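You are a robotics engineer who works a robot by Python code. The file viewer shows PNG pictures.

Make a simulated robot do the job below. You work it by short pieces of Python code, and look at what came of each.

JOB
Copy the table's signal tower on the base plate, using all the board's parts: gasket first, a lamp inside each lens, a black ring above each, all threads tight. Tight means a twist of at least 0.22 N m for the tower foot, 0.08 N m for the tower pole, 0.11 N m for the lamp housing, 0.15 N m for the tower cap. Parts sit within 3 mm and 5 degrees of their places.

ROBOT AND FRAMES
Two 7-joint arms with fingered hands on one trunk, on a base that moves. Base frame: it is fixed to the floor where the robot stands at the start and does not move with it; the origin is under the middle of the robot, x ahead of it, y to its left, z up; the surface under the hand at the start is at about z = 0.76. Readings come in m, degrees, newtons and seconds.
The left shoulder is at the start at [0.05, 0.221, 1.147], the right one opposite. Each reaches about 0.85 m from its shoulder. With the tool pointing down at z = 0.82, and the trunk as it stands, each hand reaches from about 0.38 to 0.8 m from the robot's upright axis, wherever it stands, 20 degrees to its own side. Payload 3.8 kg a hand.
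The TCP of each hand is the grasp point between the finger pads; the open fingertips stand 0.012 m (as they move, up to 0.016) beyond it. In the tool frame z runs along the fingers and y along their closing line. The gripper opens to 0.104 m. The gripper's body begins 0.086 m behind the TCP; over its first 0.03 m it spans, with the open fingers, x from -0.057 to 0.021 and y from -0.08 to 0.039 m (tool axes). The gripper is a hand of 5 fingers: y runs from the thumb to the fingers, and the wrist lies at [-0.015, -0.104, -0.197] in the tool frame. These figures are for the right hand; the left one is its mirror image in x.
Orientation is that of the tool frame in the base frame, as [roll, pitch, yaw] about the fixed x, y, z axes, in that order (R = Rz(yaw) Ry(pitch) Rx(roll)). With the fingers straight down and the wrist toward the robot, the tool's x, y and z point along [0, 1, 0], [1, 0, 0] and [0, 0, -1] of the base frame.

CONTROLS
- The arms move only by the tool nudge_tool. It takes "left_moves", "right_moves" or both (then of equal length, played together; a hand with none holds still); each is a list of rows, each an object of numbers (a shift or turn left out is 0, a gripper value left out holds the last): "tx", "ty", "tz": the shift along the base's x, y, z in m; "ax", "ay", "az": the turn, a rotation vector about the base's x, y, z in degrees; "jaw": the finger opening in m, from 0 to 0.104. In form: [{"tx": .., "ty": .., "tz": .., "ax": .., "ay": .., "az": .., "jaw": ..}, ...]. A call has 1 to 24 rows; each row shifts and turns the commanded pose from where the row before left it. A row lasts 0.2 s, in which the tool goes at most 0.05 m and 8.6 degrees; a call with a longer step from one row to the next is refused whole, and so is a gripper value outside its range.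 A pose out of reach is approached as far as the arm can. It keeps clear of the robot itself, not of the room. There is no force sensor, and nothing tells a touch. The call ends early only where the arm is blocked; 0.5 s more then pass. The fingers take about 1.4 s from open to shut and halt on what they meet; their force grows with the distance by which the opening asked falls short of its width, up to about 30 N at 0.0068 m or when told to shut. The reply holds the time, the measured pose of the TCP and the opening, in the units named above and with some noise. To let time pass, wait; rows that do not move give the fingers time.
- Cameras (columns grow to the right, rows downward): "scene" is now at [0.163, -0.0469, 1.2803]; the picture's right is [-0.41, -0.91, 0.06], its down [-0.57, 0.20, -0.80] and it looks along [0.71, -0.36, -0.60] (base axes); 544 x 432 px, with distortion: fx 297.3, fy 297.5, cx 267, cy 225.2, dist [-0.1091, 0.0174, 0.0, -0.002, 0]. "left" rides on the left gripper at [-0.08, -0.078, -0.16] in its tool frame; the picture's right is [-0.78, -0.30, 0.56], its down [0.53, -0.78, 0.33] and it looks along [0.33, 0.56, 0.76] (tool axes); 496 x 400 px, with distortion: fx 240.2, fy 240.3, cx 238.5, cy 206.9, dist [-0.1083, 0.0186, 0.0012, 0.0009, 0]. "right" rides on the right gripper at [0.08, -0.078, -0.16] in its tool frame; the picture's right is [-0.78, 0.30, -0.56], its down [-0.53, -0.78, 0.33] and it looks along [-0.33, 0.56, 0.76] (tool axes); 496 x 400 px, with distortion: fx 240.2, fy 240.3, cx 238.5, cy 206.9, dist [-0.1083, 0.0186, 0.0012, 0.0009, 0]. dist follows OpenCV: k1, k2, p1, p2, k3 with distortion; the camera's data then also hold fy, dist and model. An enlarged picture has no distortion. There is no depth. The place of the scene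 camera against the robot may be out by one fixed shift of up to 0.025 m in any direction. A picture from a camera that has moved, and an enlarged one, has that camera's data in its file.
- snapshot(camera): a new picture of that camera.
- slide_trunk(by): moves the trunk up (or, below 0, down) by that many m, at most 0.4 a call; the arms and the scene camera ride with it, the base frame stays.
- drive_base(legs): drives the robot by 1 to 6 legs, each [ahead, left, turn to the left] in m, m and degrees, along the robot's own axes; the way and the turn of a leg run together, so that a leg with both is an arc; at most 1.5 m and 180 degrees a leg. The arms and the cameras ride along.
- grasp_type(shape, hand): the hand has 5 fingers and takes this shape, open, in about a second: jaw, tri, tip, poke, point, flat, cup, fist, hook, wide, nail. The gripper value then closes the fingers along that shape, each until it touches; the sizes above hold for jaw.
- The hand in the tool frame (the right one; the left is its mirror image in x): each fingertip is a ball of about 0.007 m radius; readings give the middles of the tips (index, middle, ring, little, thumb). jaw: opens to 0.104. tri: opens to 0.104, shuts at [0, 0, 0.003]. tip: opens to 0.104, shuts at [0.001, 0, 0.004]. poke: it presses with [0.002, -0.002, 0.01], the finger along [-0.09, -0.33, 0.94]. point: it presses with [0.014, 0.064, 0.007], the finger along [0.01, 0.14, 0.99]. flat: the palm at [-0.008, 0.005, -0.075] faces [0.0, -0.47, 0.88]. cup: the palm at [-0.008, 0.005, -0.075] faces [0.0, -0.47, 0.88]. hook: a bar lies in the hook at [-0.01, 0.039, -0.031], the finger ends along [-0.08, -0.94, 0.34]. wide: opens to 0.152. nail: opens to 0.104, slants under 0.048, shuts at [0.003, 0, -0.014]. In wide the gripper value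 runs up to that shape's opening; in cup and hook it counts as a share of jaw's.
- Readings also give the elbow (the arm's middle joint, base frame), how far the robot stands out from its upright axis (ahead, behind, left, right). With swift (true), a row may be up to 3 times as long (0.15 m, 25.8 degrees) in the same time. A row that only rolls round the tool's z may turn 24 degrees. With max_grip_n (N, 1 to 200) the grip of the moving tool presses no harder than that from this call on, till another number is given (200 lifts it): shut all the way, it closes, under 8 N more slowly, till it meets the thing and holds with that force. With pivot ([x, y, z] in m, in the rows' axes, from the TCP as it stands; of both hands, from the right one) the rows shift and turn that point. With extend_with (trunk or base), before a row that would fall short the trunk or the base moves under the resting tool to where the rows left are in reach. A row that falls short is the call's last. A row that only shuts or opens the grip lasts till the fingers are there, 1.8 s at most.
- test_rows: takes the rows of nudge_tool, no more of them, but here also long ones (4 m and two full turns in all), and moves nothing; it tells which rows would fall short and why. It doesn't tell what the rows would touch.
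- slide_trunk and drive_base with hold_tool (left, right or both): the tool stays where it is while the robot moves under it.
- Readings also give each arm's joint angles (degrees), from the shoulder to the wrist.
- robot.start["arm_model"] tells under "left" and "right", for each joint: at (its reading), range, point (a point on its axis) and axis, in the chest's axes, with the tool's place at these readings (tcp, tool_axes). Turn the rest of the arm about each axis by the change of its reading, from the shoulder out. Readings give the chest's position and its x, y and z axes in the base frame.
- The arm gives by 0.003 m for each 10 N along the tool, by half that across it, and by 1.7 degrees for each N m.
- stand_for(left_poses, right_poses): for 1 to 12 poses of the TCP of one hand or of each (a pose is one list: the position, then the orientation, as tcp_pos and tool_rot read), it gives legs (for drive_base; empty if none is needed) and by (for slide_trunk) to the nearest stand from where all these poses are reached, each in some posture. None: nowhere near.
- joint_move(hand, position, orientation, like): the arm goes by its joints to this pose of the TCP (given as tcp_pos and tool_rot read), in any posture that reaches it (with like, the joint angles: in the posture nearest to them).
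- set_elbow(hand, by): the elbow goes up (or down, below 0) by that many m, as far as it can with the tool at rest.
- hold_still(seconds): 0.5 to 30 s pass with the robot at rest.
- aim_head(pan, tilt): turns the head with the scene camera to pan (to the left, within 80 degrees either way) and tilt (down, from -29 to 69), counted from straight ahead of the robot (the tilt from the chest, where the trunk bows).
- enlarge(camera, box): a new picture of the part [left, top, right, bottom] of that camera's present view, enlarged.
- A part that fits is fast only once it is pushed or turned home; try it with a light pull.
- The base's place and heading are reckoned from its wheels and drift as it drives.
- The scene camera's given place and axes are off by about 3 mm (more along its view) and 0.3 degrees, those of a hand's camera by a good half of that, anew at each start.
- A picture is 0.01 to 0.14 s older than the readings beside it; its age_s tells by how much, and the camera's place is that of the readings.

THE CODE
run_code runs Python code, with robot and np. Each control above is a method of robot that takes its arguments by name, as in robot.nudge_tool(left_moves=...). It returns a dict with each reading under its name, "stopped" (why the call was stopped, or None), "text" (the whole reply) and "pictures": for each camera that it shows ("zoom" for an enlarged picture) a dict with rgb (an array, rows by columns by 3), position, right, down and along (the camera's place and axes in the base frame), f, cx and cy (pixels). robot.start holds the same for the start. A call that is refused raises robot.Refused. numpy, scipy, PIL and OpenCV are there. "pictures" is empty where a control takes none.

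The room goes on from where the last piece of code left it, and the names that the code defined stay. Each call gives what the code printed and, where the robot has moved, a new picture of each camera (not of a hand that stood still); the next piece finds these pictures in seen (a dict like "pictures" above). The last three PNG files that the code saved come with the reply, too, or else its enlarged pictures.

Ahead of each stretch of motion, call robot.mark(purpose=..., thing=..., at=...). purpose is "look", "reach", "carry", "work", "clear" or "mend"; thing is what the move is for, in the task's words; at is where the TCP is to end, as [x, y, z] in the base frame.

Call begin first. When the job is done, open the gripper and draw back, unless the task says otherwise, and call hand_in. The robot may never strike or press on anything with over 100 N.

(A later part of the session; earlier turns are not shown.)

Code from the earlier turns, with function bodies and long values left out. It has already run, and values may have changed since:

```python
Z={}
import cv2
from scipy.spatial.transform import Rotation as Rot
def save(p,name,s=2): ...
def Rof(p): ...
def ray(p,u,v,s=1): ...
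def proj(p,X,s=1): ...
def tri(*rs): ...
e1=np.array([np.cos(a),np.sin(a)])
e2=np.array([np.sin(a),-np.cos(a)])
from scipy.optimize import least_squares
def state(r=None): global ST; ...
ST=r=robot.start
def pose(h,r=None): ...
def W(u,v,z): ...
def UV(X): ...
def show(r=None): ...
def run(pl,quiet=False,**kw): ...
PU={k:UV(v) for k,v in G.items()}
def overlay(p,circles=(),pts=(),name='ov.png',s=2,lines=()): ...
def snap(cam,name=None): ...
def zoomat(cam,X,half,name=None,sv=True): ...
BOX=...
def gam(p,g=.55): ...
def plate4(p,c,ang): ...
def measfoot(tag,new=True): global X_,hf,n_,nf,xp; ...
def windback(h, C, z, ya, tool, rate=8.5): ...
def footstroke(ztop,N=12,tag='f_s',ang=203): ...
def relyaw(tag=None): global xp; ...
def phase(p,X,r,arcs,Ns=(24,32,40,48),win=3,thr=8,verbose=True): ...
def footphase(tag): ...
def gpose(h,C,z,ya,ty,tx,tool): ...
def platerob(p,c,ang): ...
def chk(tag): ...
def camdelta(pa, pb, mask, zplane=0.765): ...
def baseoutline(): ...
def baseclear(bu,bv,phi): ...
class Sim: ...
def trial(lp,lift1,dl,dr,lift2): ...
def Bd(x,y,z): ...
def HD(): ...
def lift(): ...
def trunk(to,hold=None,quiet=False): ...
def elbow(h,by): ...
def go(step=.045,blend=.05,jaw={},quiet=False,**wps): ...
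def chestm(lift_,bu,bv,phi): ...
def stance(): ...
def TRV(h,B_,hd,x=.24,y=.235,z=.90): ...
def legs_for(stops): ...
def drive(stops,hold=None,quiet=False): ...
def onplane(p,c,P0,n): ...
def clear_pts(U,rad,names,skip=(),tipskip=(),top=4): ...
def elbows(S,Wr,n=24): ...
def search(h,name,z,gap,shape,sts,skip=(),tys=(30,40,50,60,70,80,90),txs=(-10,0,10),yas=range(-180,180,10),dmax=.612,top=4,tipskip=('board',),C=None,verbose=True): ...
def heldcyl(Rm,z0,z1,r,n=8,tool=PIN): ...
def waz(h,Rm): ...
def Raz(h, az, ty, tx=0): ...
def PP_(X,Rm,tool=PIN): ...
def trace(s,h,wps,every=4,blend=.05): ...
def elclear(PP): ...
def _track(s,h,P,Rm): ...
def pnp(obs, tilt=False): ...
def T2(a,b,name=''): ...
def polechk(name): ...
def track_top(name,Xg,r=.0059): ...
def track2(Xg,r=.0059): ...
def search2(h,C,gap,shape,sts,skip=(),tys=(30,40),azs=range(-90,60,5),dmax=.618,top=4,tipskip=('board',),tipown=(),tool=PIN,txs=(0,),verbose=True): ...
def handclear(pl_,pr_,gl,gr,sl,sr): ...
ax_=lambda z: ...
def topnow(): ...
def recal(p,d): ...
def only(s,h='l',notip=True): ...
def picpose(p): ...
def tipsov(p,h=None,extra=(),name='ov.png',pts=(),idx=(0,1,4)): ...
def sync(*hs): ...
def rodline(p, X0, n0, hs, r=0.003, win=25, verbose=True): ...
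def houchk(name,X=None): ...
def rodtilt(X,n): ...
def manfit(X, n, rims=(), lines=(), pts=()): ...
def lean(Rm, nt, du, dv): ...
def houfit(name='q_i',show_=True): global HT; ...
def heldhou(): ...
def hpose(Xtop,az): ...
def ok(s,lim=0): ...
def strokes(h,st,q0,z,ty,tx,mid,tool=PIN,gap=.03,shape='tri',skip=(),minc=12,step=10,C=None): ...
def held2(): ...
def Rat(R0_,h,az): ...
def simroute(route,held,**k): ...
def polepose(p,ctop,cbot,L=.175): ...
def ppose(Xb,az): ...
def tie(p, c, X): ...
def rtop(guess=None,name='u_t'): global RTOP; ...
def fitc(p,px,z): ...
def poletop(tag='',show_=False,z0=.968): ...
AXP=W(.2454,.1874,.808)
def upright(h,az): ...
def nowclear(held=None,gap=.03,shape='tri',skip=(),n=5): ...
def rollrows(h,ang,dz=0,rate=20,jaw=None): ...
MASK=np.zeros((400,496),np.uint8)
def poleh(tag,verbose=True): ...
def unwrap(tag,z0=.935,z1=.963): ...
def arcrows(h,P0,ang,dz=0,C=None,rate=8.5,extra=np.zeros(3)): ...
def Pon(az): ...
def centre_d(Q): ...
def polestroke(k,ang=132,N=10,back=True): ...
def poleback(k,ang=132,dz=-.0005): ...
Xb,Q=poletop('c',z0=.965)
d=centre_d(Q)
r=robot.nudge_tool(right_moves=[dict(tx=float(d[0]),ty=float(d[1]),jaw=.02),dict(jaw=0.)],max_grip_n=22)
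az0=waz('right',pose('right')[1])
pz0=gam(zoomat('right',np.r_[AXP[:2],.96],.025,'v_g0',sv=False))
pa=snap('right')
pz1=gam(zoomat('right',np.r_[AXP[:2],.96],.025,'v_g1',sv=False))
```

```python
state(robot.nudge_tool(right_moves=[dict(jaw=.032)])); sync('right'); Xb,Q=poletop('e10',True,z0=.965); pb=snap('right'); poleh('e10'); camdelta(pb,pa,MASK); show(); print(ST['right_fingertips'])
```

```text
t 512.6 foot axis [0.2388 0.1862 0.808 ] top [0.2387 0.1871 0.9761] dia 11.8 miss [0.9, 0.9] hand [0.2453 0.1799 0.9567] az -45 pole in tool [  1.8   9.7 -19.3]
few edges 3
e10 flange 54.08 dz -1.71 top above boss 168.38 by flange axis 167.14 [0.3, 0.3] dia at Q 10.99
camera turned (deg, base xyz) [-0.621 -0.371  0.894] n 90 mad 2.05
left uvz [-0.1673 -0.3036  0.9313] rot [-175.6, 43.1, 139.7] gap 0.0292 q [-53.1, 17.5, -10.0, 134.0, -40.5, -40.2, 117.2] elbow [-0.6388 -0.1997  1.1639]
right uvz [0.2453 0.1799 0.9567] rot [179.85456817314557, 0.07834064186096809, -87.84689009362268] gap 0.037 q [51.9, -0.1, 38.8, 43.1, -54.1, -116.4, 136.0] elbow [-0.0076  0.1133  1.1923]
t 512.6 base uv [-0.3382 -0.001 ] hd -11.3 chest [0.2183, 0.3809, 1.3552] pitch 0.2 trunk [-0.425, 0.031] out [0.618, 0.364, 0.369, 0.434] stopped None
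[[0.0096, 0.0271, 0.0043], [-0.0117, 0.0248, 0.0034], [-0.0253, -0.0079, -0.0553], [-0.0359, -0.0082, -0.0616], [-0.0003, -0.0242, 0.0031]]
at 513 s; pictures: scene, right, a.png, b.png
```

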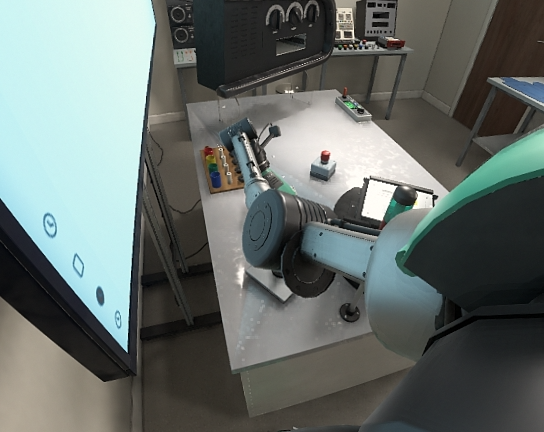

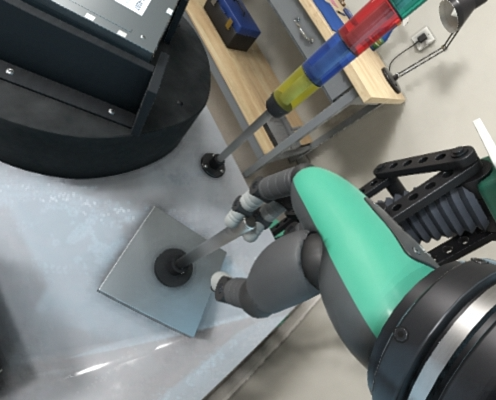

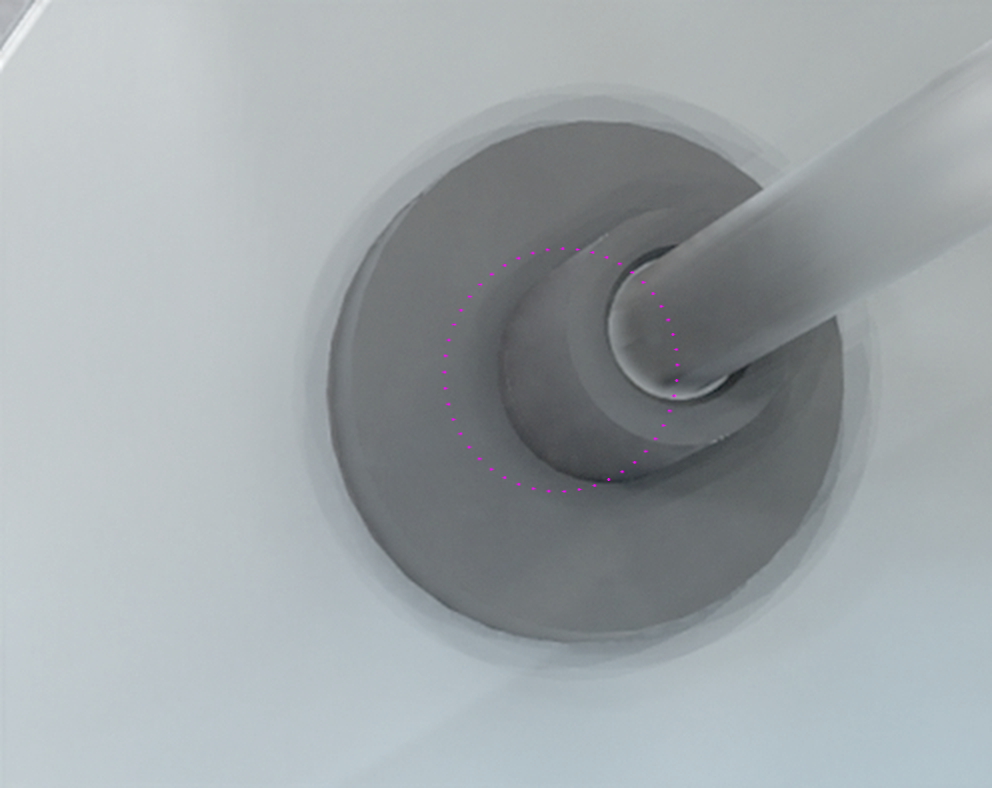

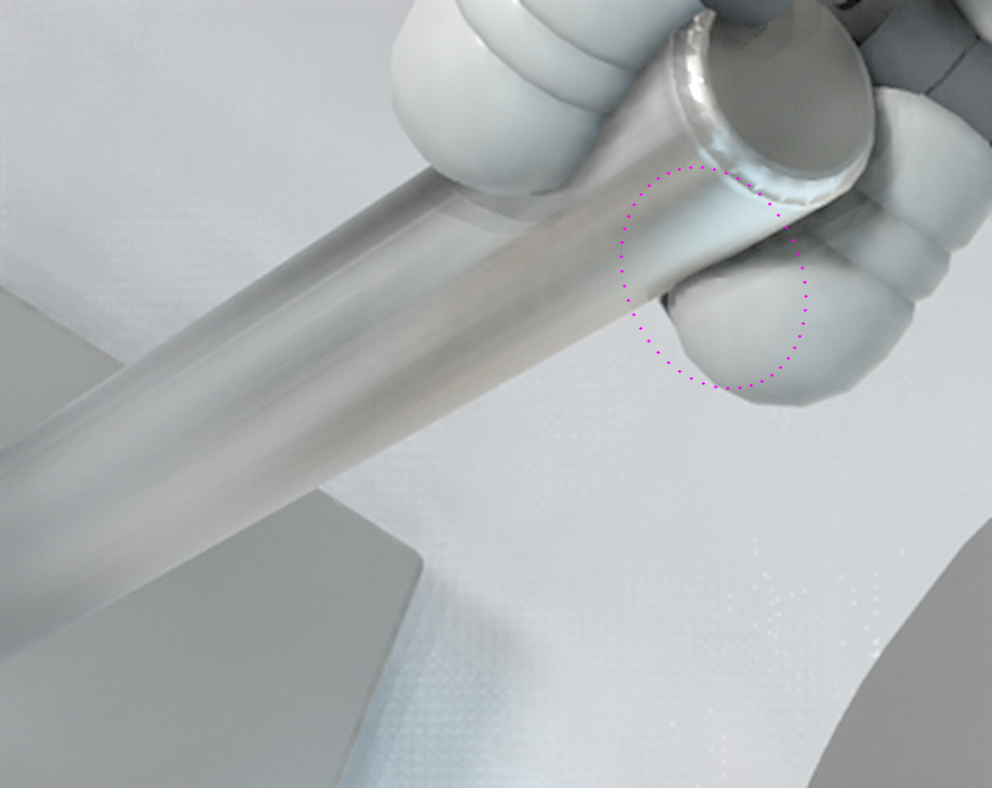

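```python
p=snap('right'); Z['w_r']=p
pz=gam(zoomat('right',np.r_[AXP[:2],.78],.11,'w_p',sv=False),.6); save(pz,'a.png')
ps=gam(zoomat('scene',np.r_[AXP[:2],.78],.13,'w_s',sv=False),.6); save(ps,'b.png')
pt=gam(zoomat('right',pose('right')[0]+pose('right')[1]@[0,.02,-.01],.035,'w_t',sv=False),.6); save(pt,'c.png')
print({k:v for k,v in PU.items() if k.startswith('pc') or k in('boss',)}); print(BOX)
```

```text
{'pc1': array([0.2799, 0.0945, 0.7724]), 'pc2': array([0.3343, 0.2219, 0.7737]), 'pc3': array([0.2082, 0.2766, 0.7726]), 'pc4': array([0.1538, 0.1493, 0.7713]), 'boss': array([0.2447, 0.187 , 0.808 ])}
{'table': ((0, 1.505), (0, 0.944), (0, 0.76)), 'board': ((0.625, 0.945), (0.03, 0.267), (0.76, 0.772)), 'plate': ((0.15, 0.335), (0.095, 0.28), (0.76, 0.773)), 'box': ((0.38, 0.54), (0.17, 0.33), (0.76, 0.835)), 'screen': ((-0.14, 1.515), (-0.2, -0.075), (1.165, 2)), 'wall': ((-2, 3), (-1, -0.42), (0, 3)), 'turn': ((0.07, 0.5), (0.34, 0.9), (0.76, 0.97)), 'bench': ((-1.5, -0.678), (0.42, 1.97), (0.8, 0.89)), 'benchtop': ((-1.5, -0.85), (0.42, 1.97), (0.9, 1.1)), 'audio': ((2.35, 3), (-0.07, 0.77), (0, 1.2)), 'side': ((0.0, 1.7), (2.28, 3), (0, 1.1)), 'vise': ((-0.8, -0.58), (1.72, 1.97), (0.85, 1.03)), 'audio2': ((2.33, 3), (1.22, 2.25), (0, 1.1))}
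at 513 s; pictures: a.png, b.png, c.png
```

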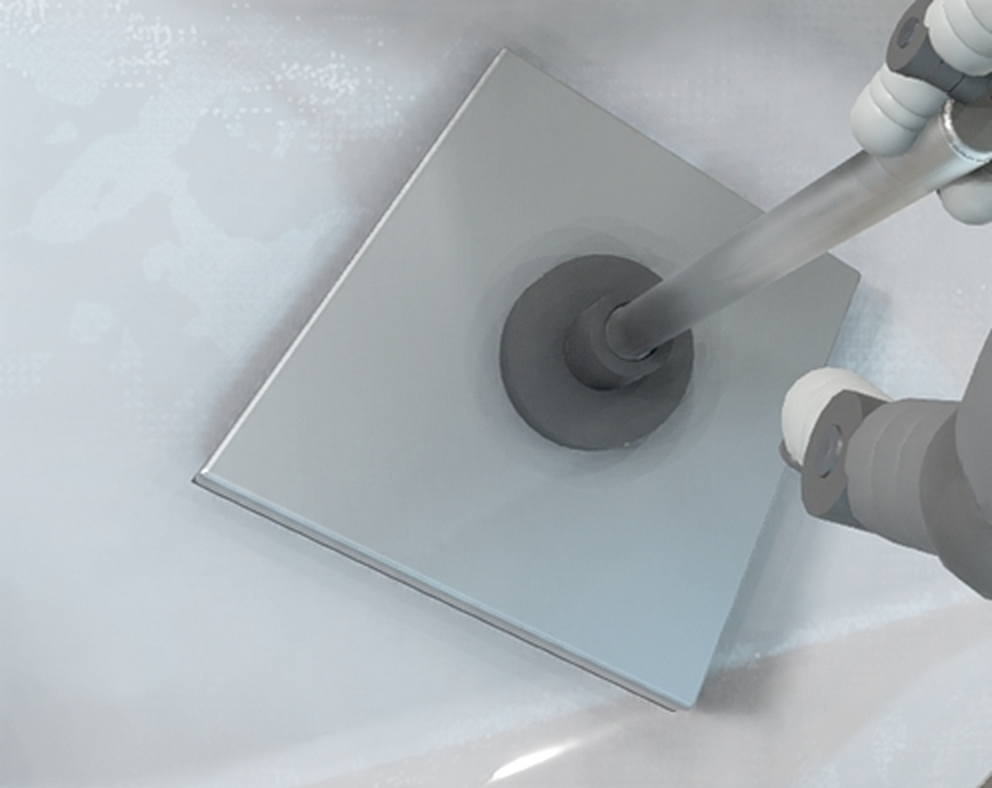

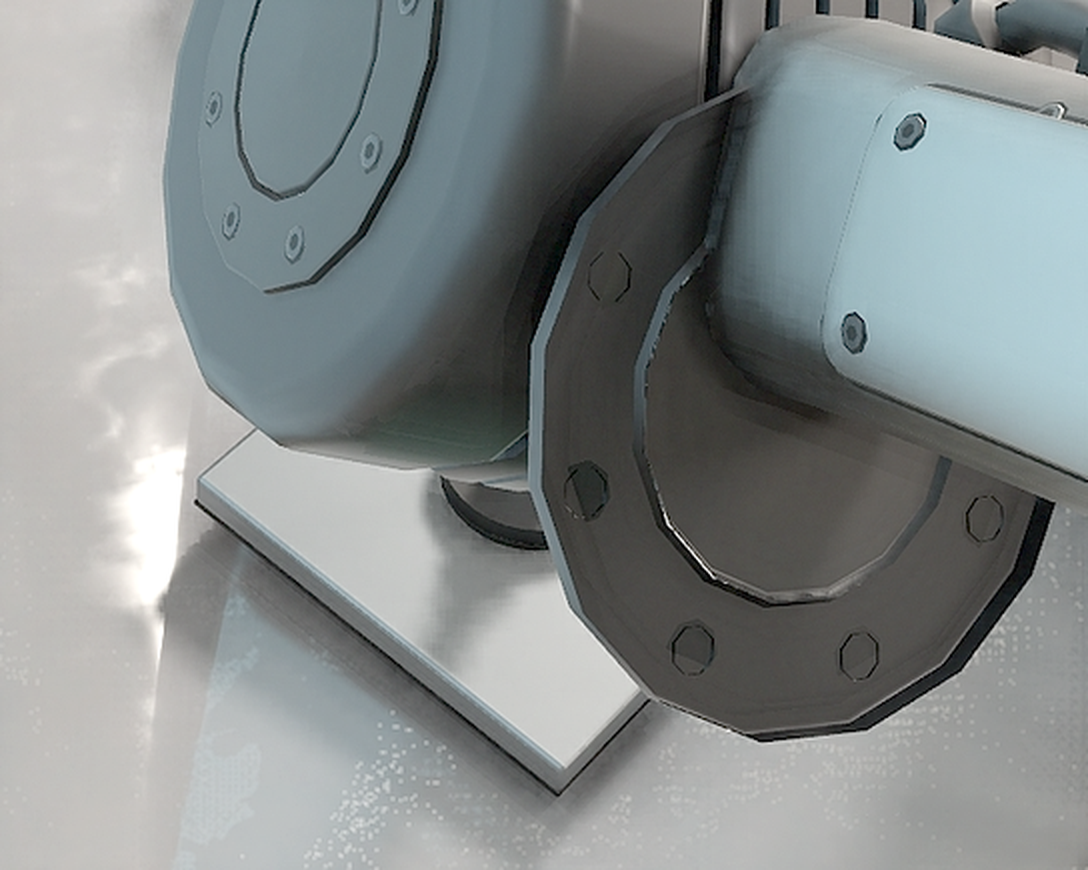

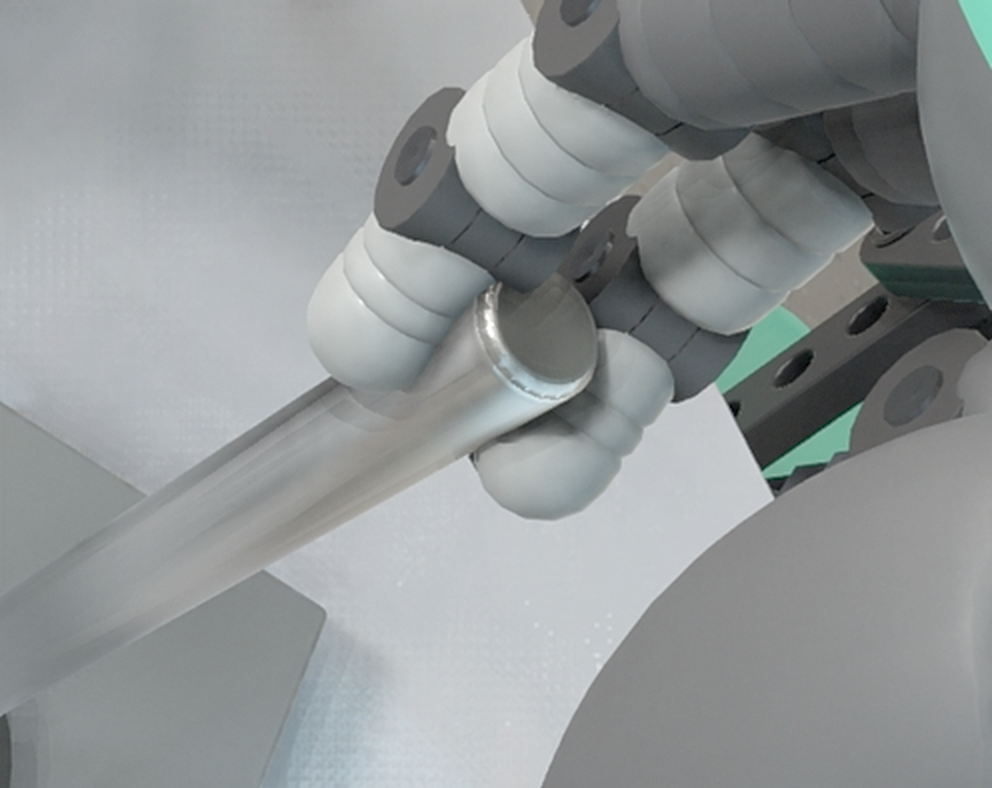

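```python
def platefit(p,px,z0=.7745,ax0=None):
    p=Z[p] if isinstance(p,str) else p
    C=np.array([W(*PU[k][:2],z0) for k in ('pc1','pc2','pc3','pc4')]); c=C.mean(0); B=np.array(px,float)
    q=proj(p,C,2); idx=[np.linalg.norm(q-b,axis=1).argmin() for b in B]; C2=C[idx]
    f=lambda x:(proj(p,c+Rot.from_rotvec(x[:3]).apply(C2-c)+x[3:],2)-B).ravel()
    s=least_squares(f,np.zeros(6),x_scale=[.01]*3+[.002]*3); Rr=Rot.from_rotvec(s.x[:3]); n=Rr.apply([0,0,1.])
    print('lean uv',np.degrees([n[:2]@e1,n[:2]@e2]).round(2),'yaw %.2f'%np.degrees(s.x[2]),'centre',UV(c+s.x[3:]),'res',np.abs(s.fun).max().round(1))
    print(np.array([UV(c+Rr.apply(k-c)+s.x[3:]) for k in C])); return c+s.x[3:],n,Rr
cP,nP,RP=platefit('w_p',[(505,47),(203,470),(690,706),(860,274)])
top=cP+nP*(.965-.7745); print('top by plate',UV(top))
pt=Z['w_t']; o,d=ray(pt,546,327,2); print(UV(tri((o,d),(cP,nP))[0]),tri((o,d),(cP,nP))[1])
P,Rm=pose('right'); print('tool y in uv',(Rm[:2,1]@e1).round(3),(Rm[:2,1]@e2).round(3),'top in tool',Rm.T@(tri((o,d),(cP,nP))[0]-P))
overlay(Z['w_p'],pts=[W(*PU[k][:2],.7745) for k in ('pc1','pc2','pc3','pc4')],name='a.png')
```

```text
lean uv [-0.84  3.27] yaw 11.04 centre [0.228  0.1833 0.7791] res 0.7
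[[0.2458 0.0872 0.7849]
 [0.3236 0.2016 0.7795]
 [0.2103 0.2793 0.7734]
 [0.1325 0.1649 0.7788]]
top by plate [0.2252 0.1942 0.9693]
[0.2252 0.1946 0.9723] [0.3, 0.3]
tool y in uv -0.797 0.603 top in tool [-0.0004  0.0249 -0.0155]
at 513 s; pictures: a.png
```

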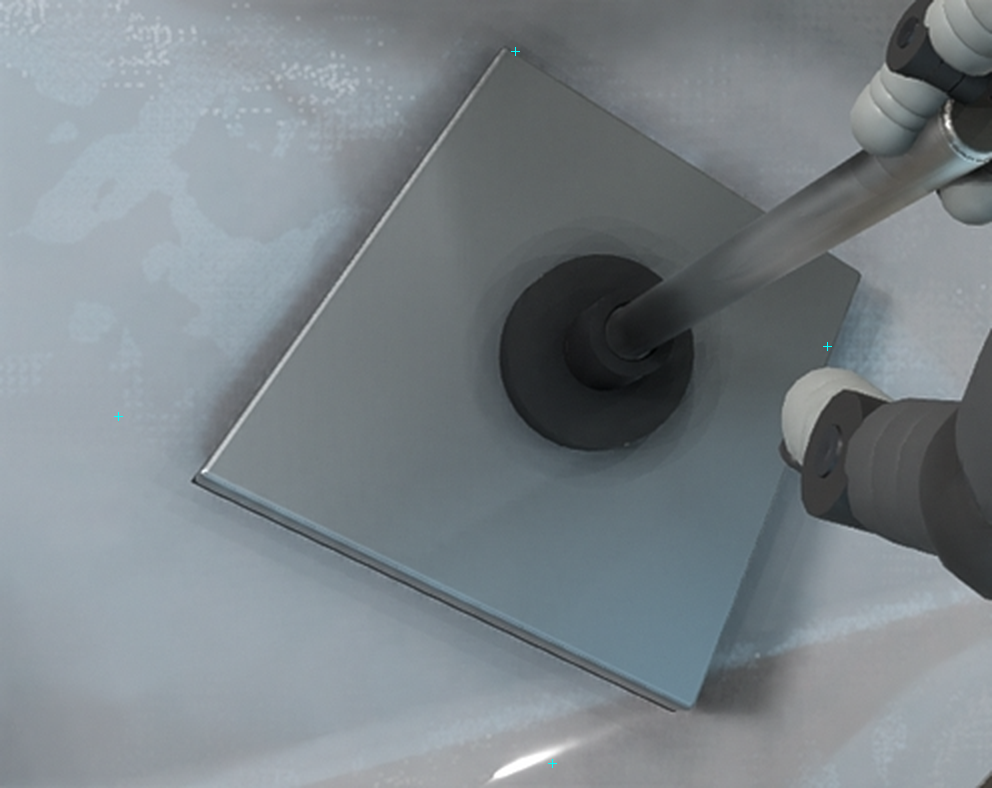

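```python
def uvd(du,dv,dz): return np.r_[e1*du+e2*dv,dz]
def rowsd(d,n,jaws=None):
    rows=[dict(tx=float(d[0]/n),ty=float(d[1]/n),tz=float(d[2]/n)) for i in range(n)]
    if jaws is not None:
        for r_,j in zip(rows,jaws): r_['jaw']=float(j)
    return rows
rows=rowsd(uvd(.005,-.001,-.001),6,np.linspace(.032,.010,7)[1:])
print(robot.test_rows(right_moves=rows)['text'][:200], ST['chest axes'])
robot.mark(purpose='mend',thing='base plate',at=W(.25,.186,.953).round(3).tolist())
r=robot.nudge_tool(right_moves=rows,max_grip_n=8); state(r); sync('right'); show(); print(ST['right_fingertips'])
pz=gam(zoomat('right',np.r_[AXP[:2],.78],.11,'w_p',sv=False),.6); save(pz,'a.png')
pt=gam(zoomat('right',pose('right')[0]+pose('right')[1]@[0,.01,-.01],.035,'w_t',sv=False),.6); save(pt,'c.png')
```

```text
every row is in reach
right fingertips at the last pose, as now bent (base frame): [[0.591, -0.128, 0.949], [0.593, -0.107, 0.95], [0.624, -0.093, 1.008], [0.625, -0.082, 1.015], [0.642, -0.117, 0.95] [[0.9812, -0.1928, -0.004], [0.1928, 0.9812, -0.0025], [0.0044, 0.0017, 1.0]]
left uvz [-0.1668 -0.3014  0.934 ] rot [-175.6, 43.1, 139.7] gap 0.0292 q [-53.1, 17.5, -10.0, 134.0, -40.5, -40.2, 117.2] elbow [-0.6388 -0.1997  1.1639]
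right uvz [0.246  0.1828 0.9535] rot [179.67755995613115, 0.1227861236707454, -87.71526600949471] gap 0.0084 q [53.1, 0.9, 39.1, 39.6, -53.9, -115.2, 137.3] elbow [-0.0013  0.1176  1.1961]
t 514.9 base uv [-0.3381 -0.0009] hd -11.3 chest [0.2162, 0.3799, 1.3543] pitch 0.2 trunk [-0.425, 0.031] out [0.62, 0.364, 0.368, 0.436] stopped None
[[0.0096, 0.0135, 0.0038], [-0.011, 0.0095, 0.0028], [-0.024, -0.0081, -0.06], [-0.0364, -0.0076, -0.0655], [-0.0002, -0.0086, 0.0017]]
at 515 s; pictures: scene, right, a.png, c.png
```

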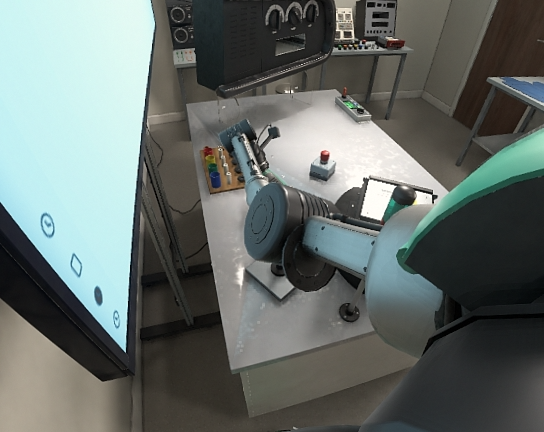

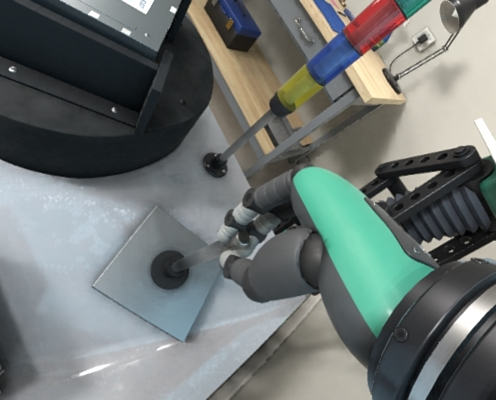

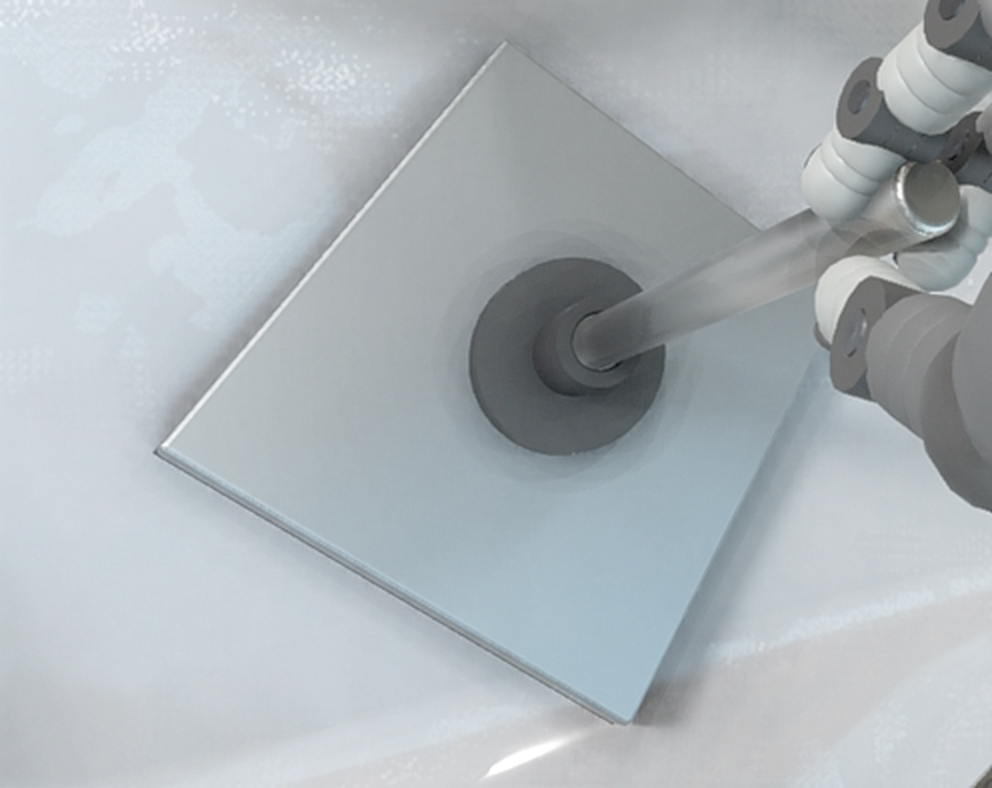

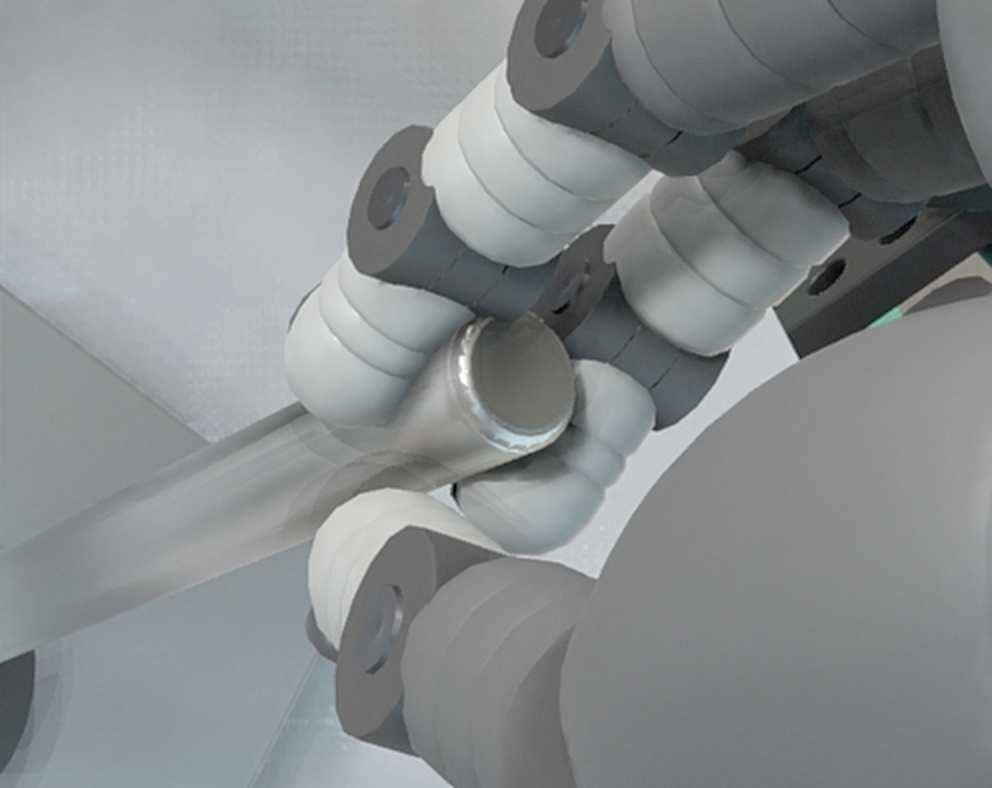

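```python
cP,nP,RP=platefit('w_p',[(505,41),(163,446),(629,722)])
pt=Z['w_t']; o,d=ray(pt,520,372,2); Q,e=tri((o,d),(cP,nP)); P,Rm=pose('right'); print(UV(Q),e,'top in tool',Rm.T@(Q-P))
ps=gam(zoomat('scene',np.r_[AXP[:2],.78],.13,'w_s',sv=False),.6); save(ps,'b.png')
```

```text
lean uv [4.05 2.04] yaw 6.80 centre [0.2341 0.1863 0.7755] res 0.5
[[0.259  0.0916 0.7771]
 [0.3277 0.2115 0.768 ]
 [0.2092 0.2809 0.7739]
 [0.1405 0.161  0.7831]]
[0.2487 0.1919 0.9808] [1.7, 1.7] top in tool [ 0.0088  0.0035 -0.0273]
at 515 s; pictures: b.png
```

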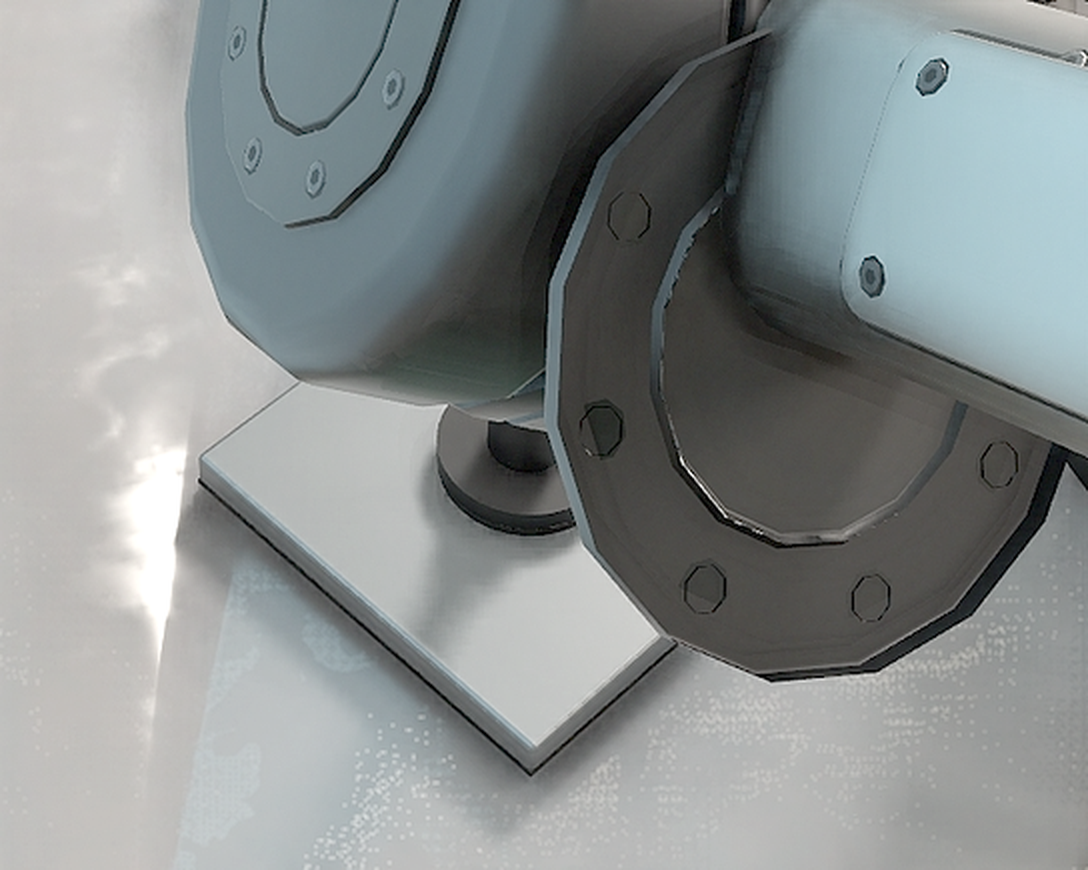

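```python
def towerfit(obs,z0=.7745,verbose=True):
    # obs: (pic, name, px); name pc1..pc4 or a height on the axis (as z when flat)
    C={k:W(*PU0[k][:2],z0) for k in ('pc1','pc2','pc3','pc4')}; c=np.mean(list(C.values()),0)
    L=[(Z[p] if isinstance(p,str) else p,(C[k] if isinstance(k,str) else np.r_[c[:2],k]),np.array(px,float)) for p,k,px in obs]
    def f(x):
        out=[]
        for p,X,px in L:
            o,d=ray(p,*px,2); out+=list(np.cross(c+Rot.from_rotvec(x[:3]).apply(X-c)+x[3:]-o,d)*1e3)
        return np.array(out)
    s=least_squares(f,np.zeros(6),x_scale=[.01]*3+[.002]*3); Rr=Rot.from_rotvec(s.x[:3]); n=Rr.apply([0,0,1.]); cc=c+s.x[3:]; top=cc+n*(.965-z0); P,Rm=pose('right')
    print('lean uv',np.degrees([n[:2]@e1,n[:2]@e2]).round(2),'yaw %.2f'%np.degrees(s.x[2]),'centre',UV(cc),'res mm',np.abs(s.fun).max().round(2),'corner z',np.array([(cc+Rr.apply(k-c))[2] for k in C.values()]).round(4),'top',UV(top),'in tool',(Rm.T@(top-P)*1e3).round(1))
    return cc,n,Rr
PU0={k:v.copy() for k,v in PU.items()}
cP,nP,RP=towerfit([('w_p','pc3',(505,41)),('w_p','pc2',(163,446)),('w_p','pc1',(629,722)),('w_t',.965,(520,372))])
```

```text
lean uv [0.83 0.96] yaw 6.86 centre [0.2341 0.1861 0.7755] res mm 0.22 corner z [0.7767 0.7737 0.7743 0.7773] top [0.2369 0.1893 0.966 ] in tool [ -0.4  11.2 -12.4]
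at 515 s; pictures: none, as the robot has not moved
```

```python
def trackpx(pa,pb,pxs,win=18):
    # follow 2x pixels of picture pa into picture pb (both of the same hand camera, any box)
    out=[]
    for c in pxs:
        o,d=ray(pa,*c,2); Rr=Rof(pb)@Rof(pa).T; q=proj(pb,pb['position']+Rr@d*.3)[0]; a=np.array(c)/2-.25
        ga,gb=[cv2.cvtColor(p['rgb'],cv2.COLOR_RGB2GRAY) for p in (pa,pb)]
        q2,st_,er=cv2.calcOpticalFlowPyrLK(ga,gb,np.float32([[a]]),np.float32([[q]]),winSize=(win,win),maxLevel=2,flags=cv2.OPTFLOW_USE_INITIAL_FLOW); out.append((q2[0,0]+.25)*2)
    return np.array(out)
def looktower(sv=True):
    sync('right'); P,Rm=pose('right')
    pz=gam(zoomat('right',W(.235,.186,.78),.11,'w_p',sv=False),.6); pt=gam(zoomat('right',P+Rm@[0,.01,-.01],.035,'w_t',sv=False),.6)
    ps=gam(zoomat('scene',W(.235,.186,.78),.13,'w_s',sv=False),.6)
    if sv: save(pz,'a.png'); save(pt,'b.png'); save(ps,'c.png')
    print('t',ST['time'],'hand',UV(P),'gap',ST['right_finger_gap'],np.array(ST['right_fingertips'])[[0,1,4]].tolist(),'q6',ST['right_joint angles'][5])
r=robot.nudge_tool(right_moves=rowsd(uvd(-.003,-.003,-.001),2)+[{}]); state(r); sync('right'); P1=pose('right')[0]; print(UV(P1)); Z['w_p1']=zoomat('right',W(.235,.186,.78),.11); Z['w_s1']=zoomat('scene',W(.235,.186,.78),.13); Z['w_t1']=zoomat('right',P1+pose('right')[1]@[0,.01,-.01],.035)
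r=robot.nudge_tool(right_moves=rowsd(uvd(0,0,.004),3)); state(r); looktower()
```

```text
[0.2453 0.1787 0.953 ]
t 517.1 hand [0.2464 0.1786 0.9537] gap 0.0097 [[0.0114, 0.0147, 0.0053], [-0.0089, 0.0124, 0.004], [0.0, -0.0126, 0.003]] q6 -115.7
at 517 s; pictures: scene, a.png, b.png, c.png
```

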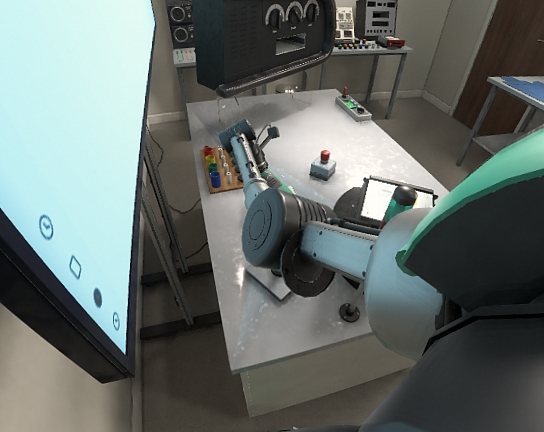

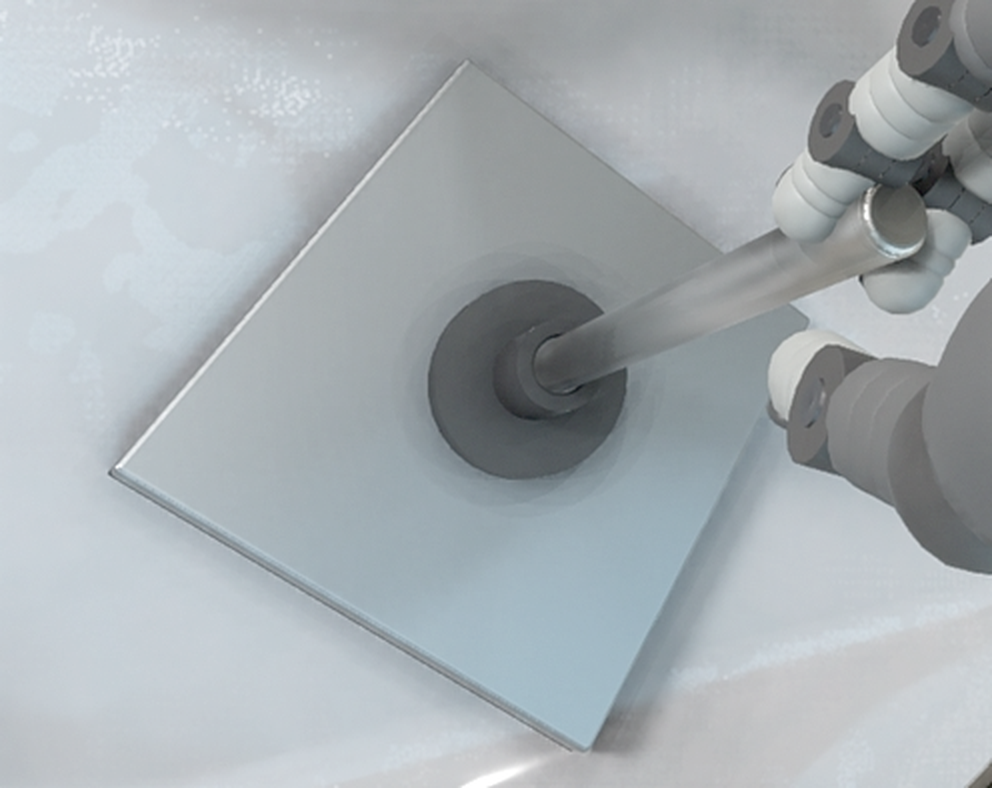

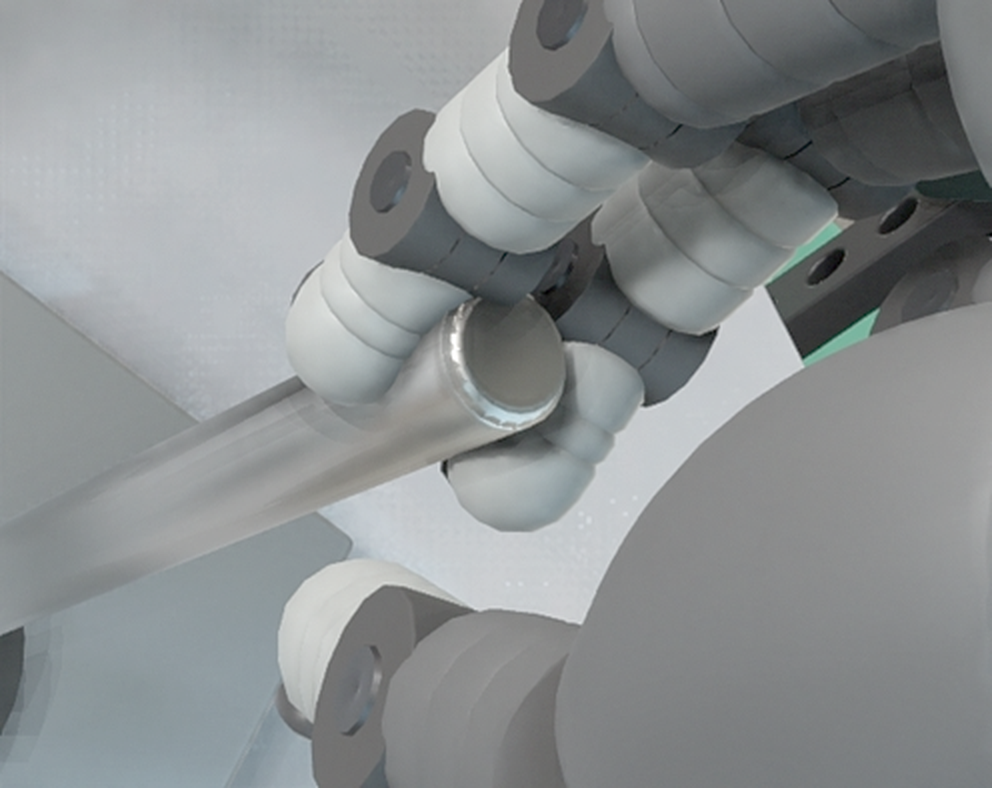

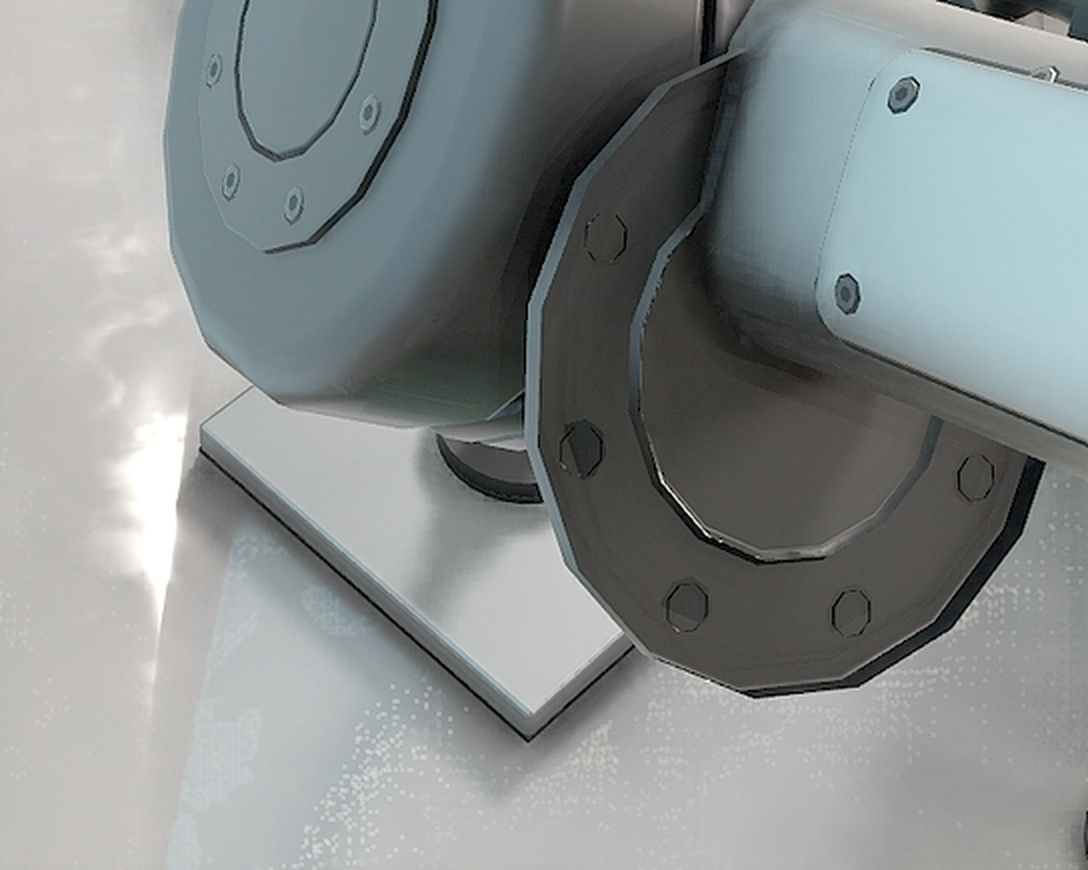

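```python
px=[(468,60),(119,466),(589,749),(808,320)]; tp=[(512,353)]
cP,nP,RP=towerfit([('w_p',k,c) for k,c in zip(('pc3','pc2','pc1','pc4'),px)]+[('w_t',.965,tp[0])])
px1=trackpx(Z['w_p'],Z['w_p1'],px); tp1=trackpx(Z['w_t'],Z['w_t1'],tp,win=61); print(px1,tp1)
towerfit([('w_p1',k,c) for k,c in zip(('pc3','pc2','pc1'),px1)]+[('w_t1',.965,tp1[0])])
print(picpose(Z['w_p1'])[0]-picpose(Z['w_p'])[0], np.degrees(Rot.from_matrix(picpose(Z['w_p'])[1]@picpose(Z['w_p1'])[1].T).as_rotvec()))
save(gam(Z['w_t1'],.6),'a.png'); save(gam(Z['w_s1'],.6),'b.png'); show()
```

```text
lean uv [0.56 0.65] yaw 6.81 centre [0.2347 0.1848 0.7749] res mm 0.27 corner z [0.7758 0.7737 0.7741 0.7761] top [0.2366 0.1869 0.9654] in tool [  0.6  12.9 -11.7]
[[465.9083  56.4611]
 [115.3174 465.1884]
 [587.1086 747.9944]
 [805.7123 315.6852]] [[518.1552 364.6005]]
lean uv [0.32 0.27] yaw 6.73 centre [0.2349 0.1849 0.7748] res mm 0.17 corner z [0.7751 0.7742 0.7745 0.7754] top [0.2359 0.1858 0.9653] in tool [ -0.7  12.7 -11.6]
[-0.001   0.0006 -0.0008] [ 0.2294 -0.0901  0.0742]
left uvz [-0.1657 -0.3017  0.9324] rot [-175.7, 42.9, 139.7] gap 0.0295 q [-53.1, 17.5, -10.0, 134.1, -40.5, -40.2, 117.2] elbow [-0.6388 -0.1997  1.1639]
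right uvz [0.2464 0.1786 0.9537] rot [-179.915153846019, 0.2481655496269151, -87.66795869397438] gap 0.0097 q [52.1, -0.1, 38.8, 42.2, -53.9, -115.7, 136.5] elbow [-0.0085  0.1148  1.1929]
t 517.1 base uv [-0.338  -0.0009] hd -11.3 chest [0.2186, 0.3775, 1.3555] pitch 0.3 trunk [-0.425, 0.031] out [0.62, 0.364, 0.367, 0.433] stopped None
at 517 s; pictures: a.png, b.png
```

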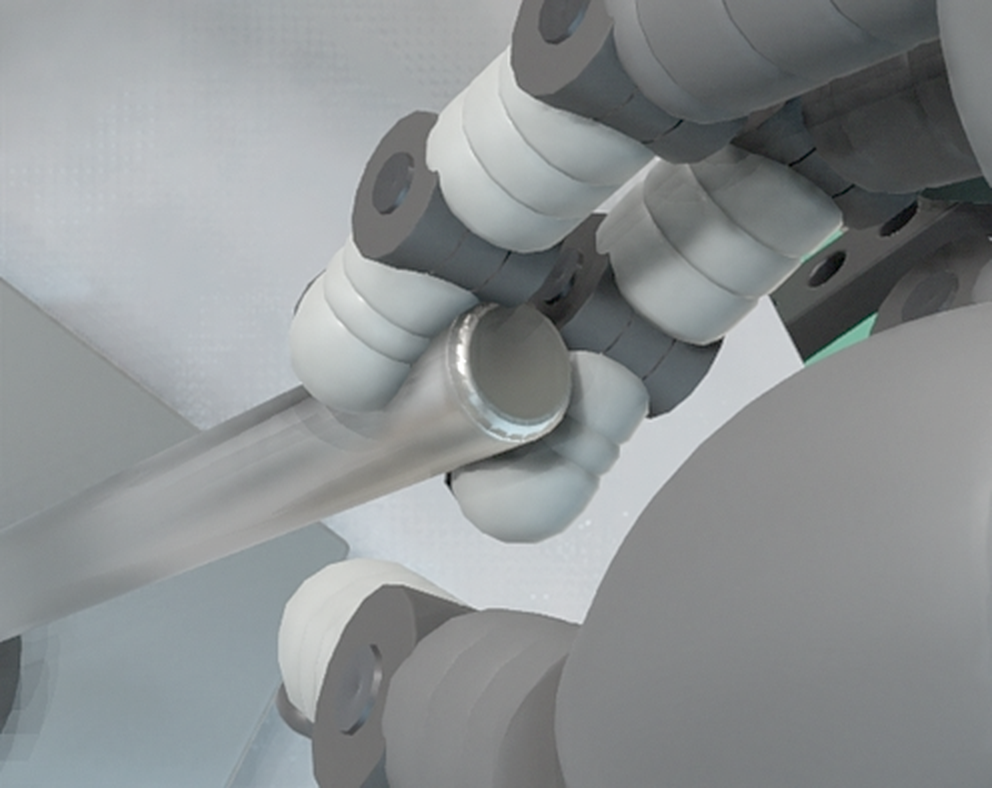

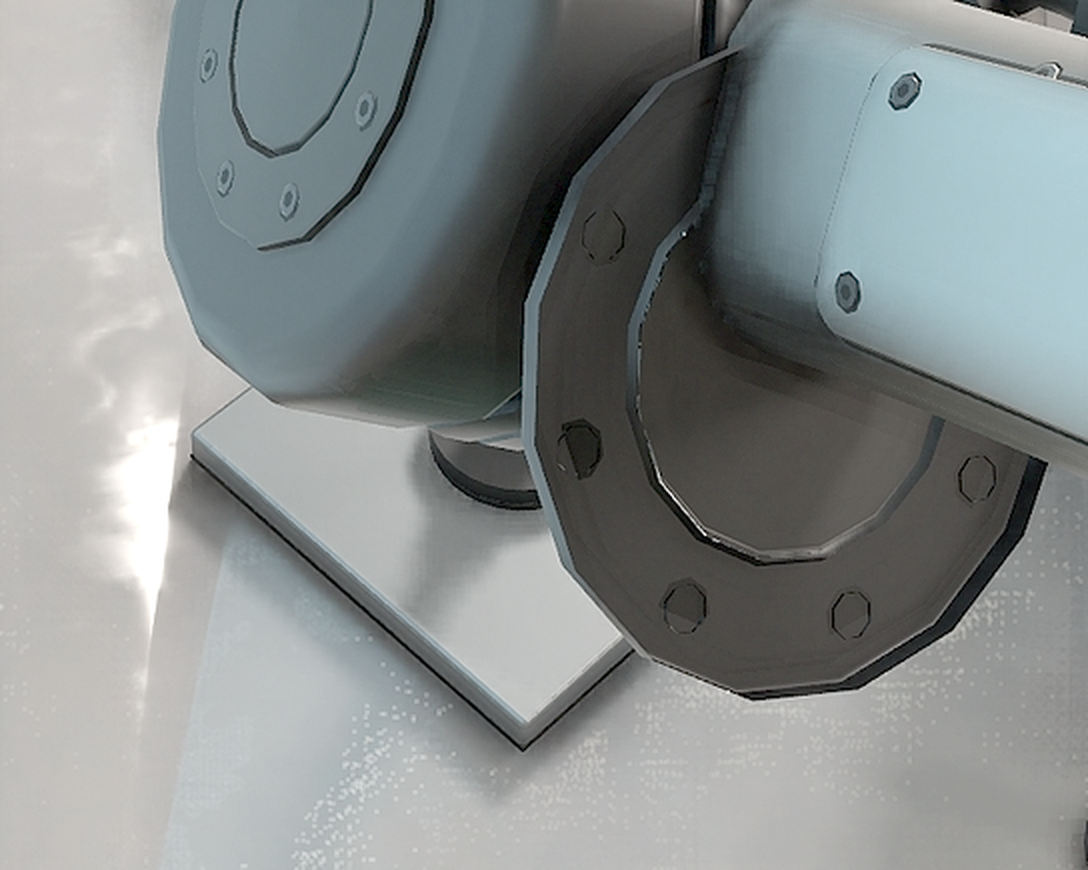

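```python
robot.mark(purpose='mend',thing='tower pole',at=W(.245,.178,.94).round(3).tolist())
rows=rowsd(uvd(-.001,-.001,-.012),4)+rowsd(uvd(0,0,-.005),2,[.014,.018])
r=robot.nudge_tool(right_moves=rows); state(r); looktower()
px1=trackpx(pz_prev,Z['w_p'],px) if 'pz_prev' in dir() else None
```

```text
t 518.8 hand [0.2458 0.1793 0.95  ] gap 0.0181 [[0.0115, 0.0145, 0.004], [-0.01, 0.0112, 0.0021], [0.0011, -0.0169, 0.0027]] q6 -114.7
at 519 s; pictures: scene, right, a.png, b.png, c.png
```

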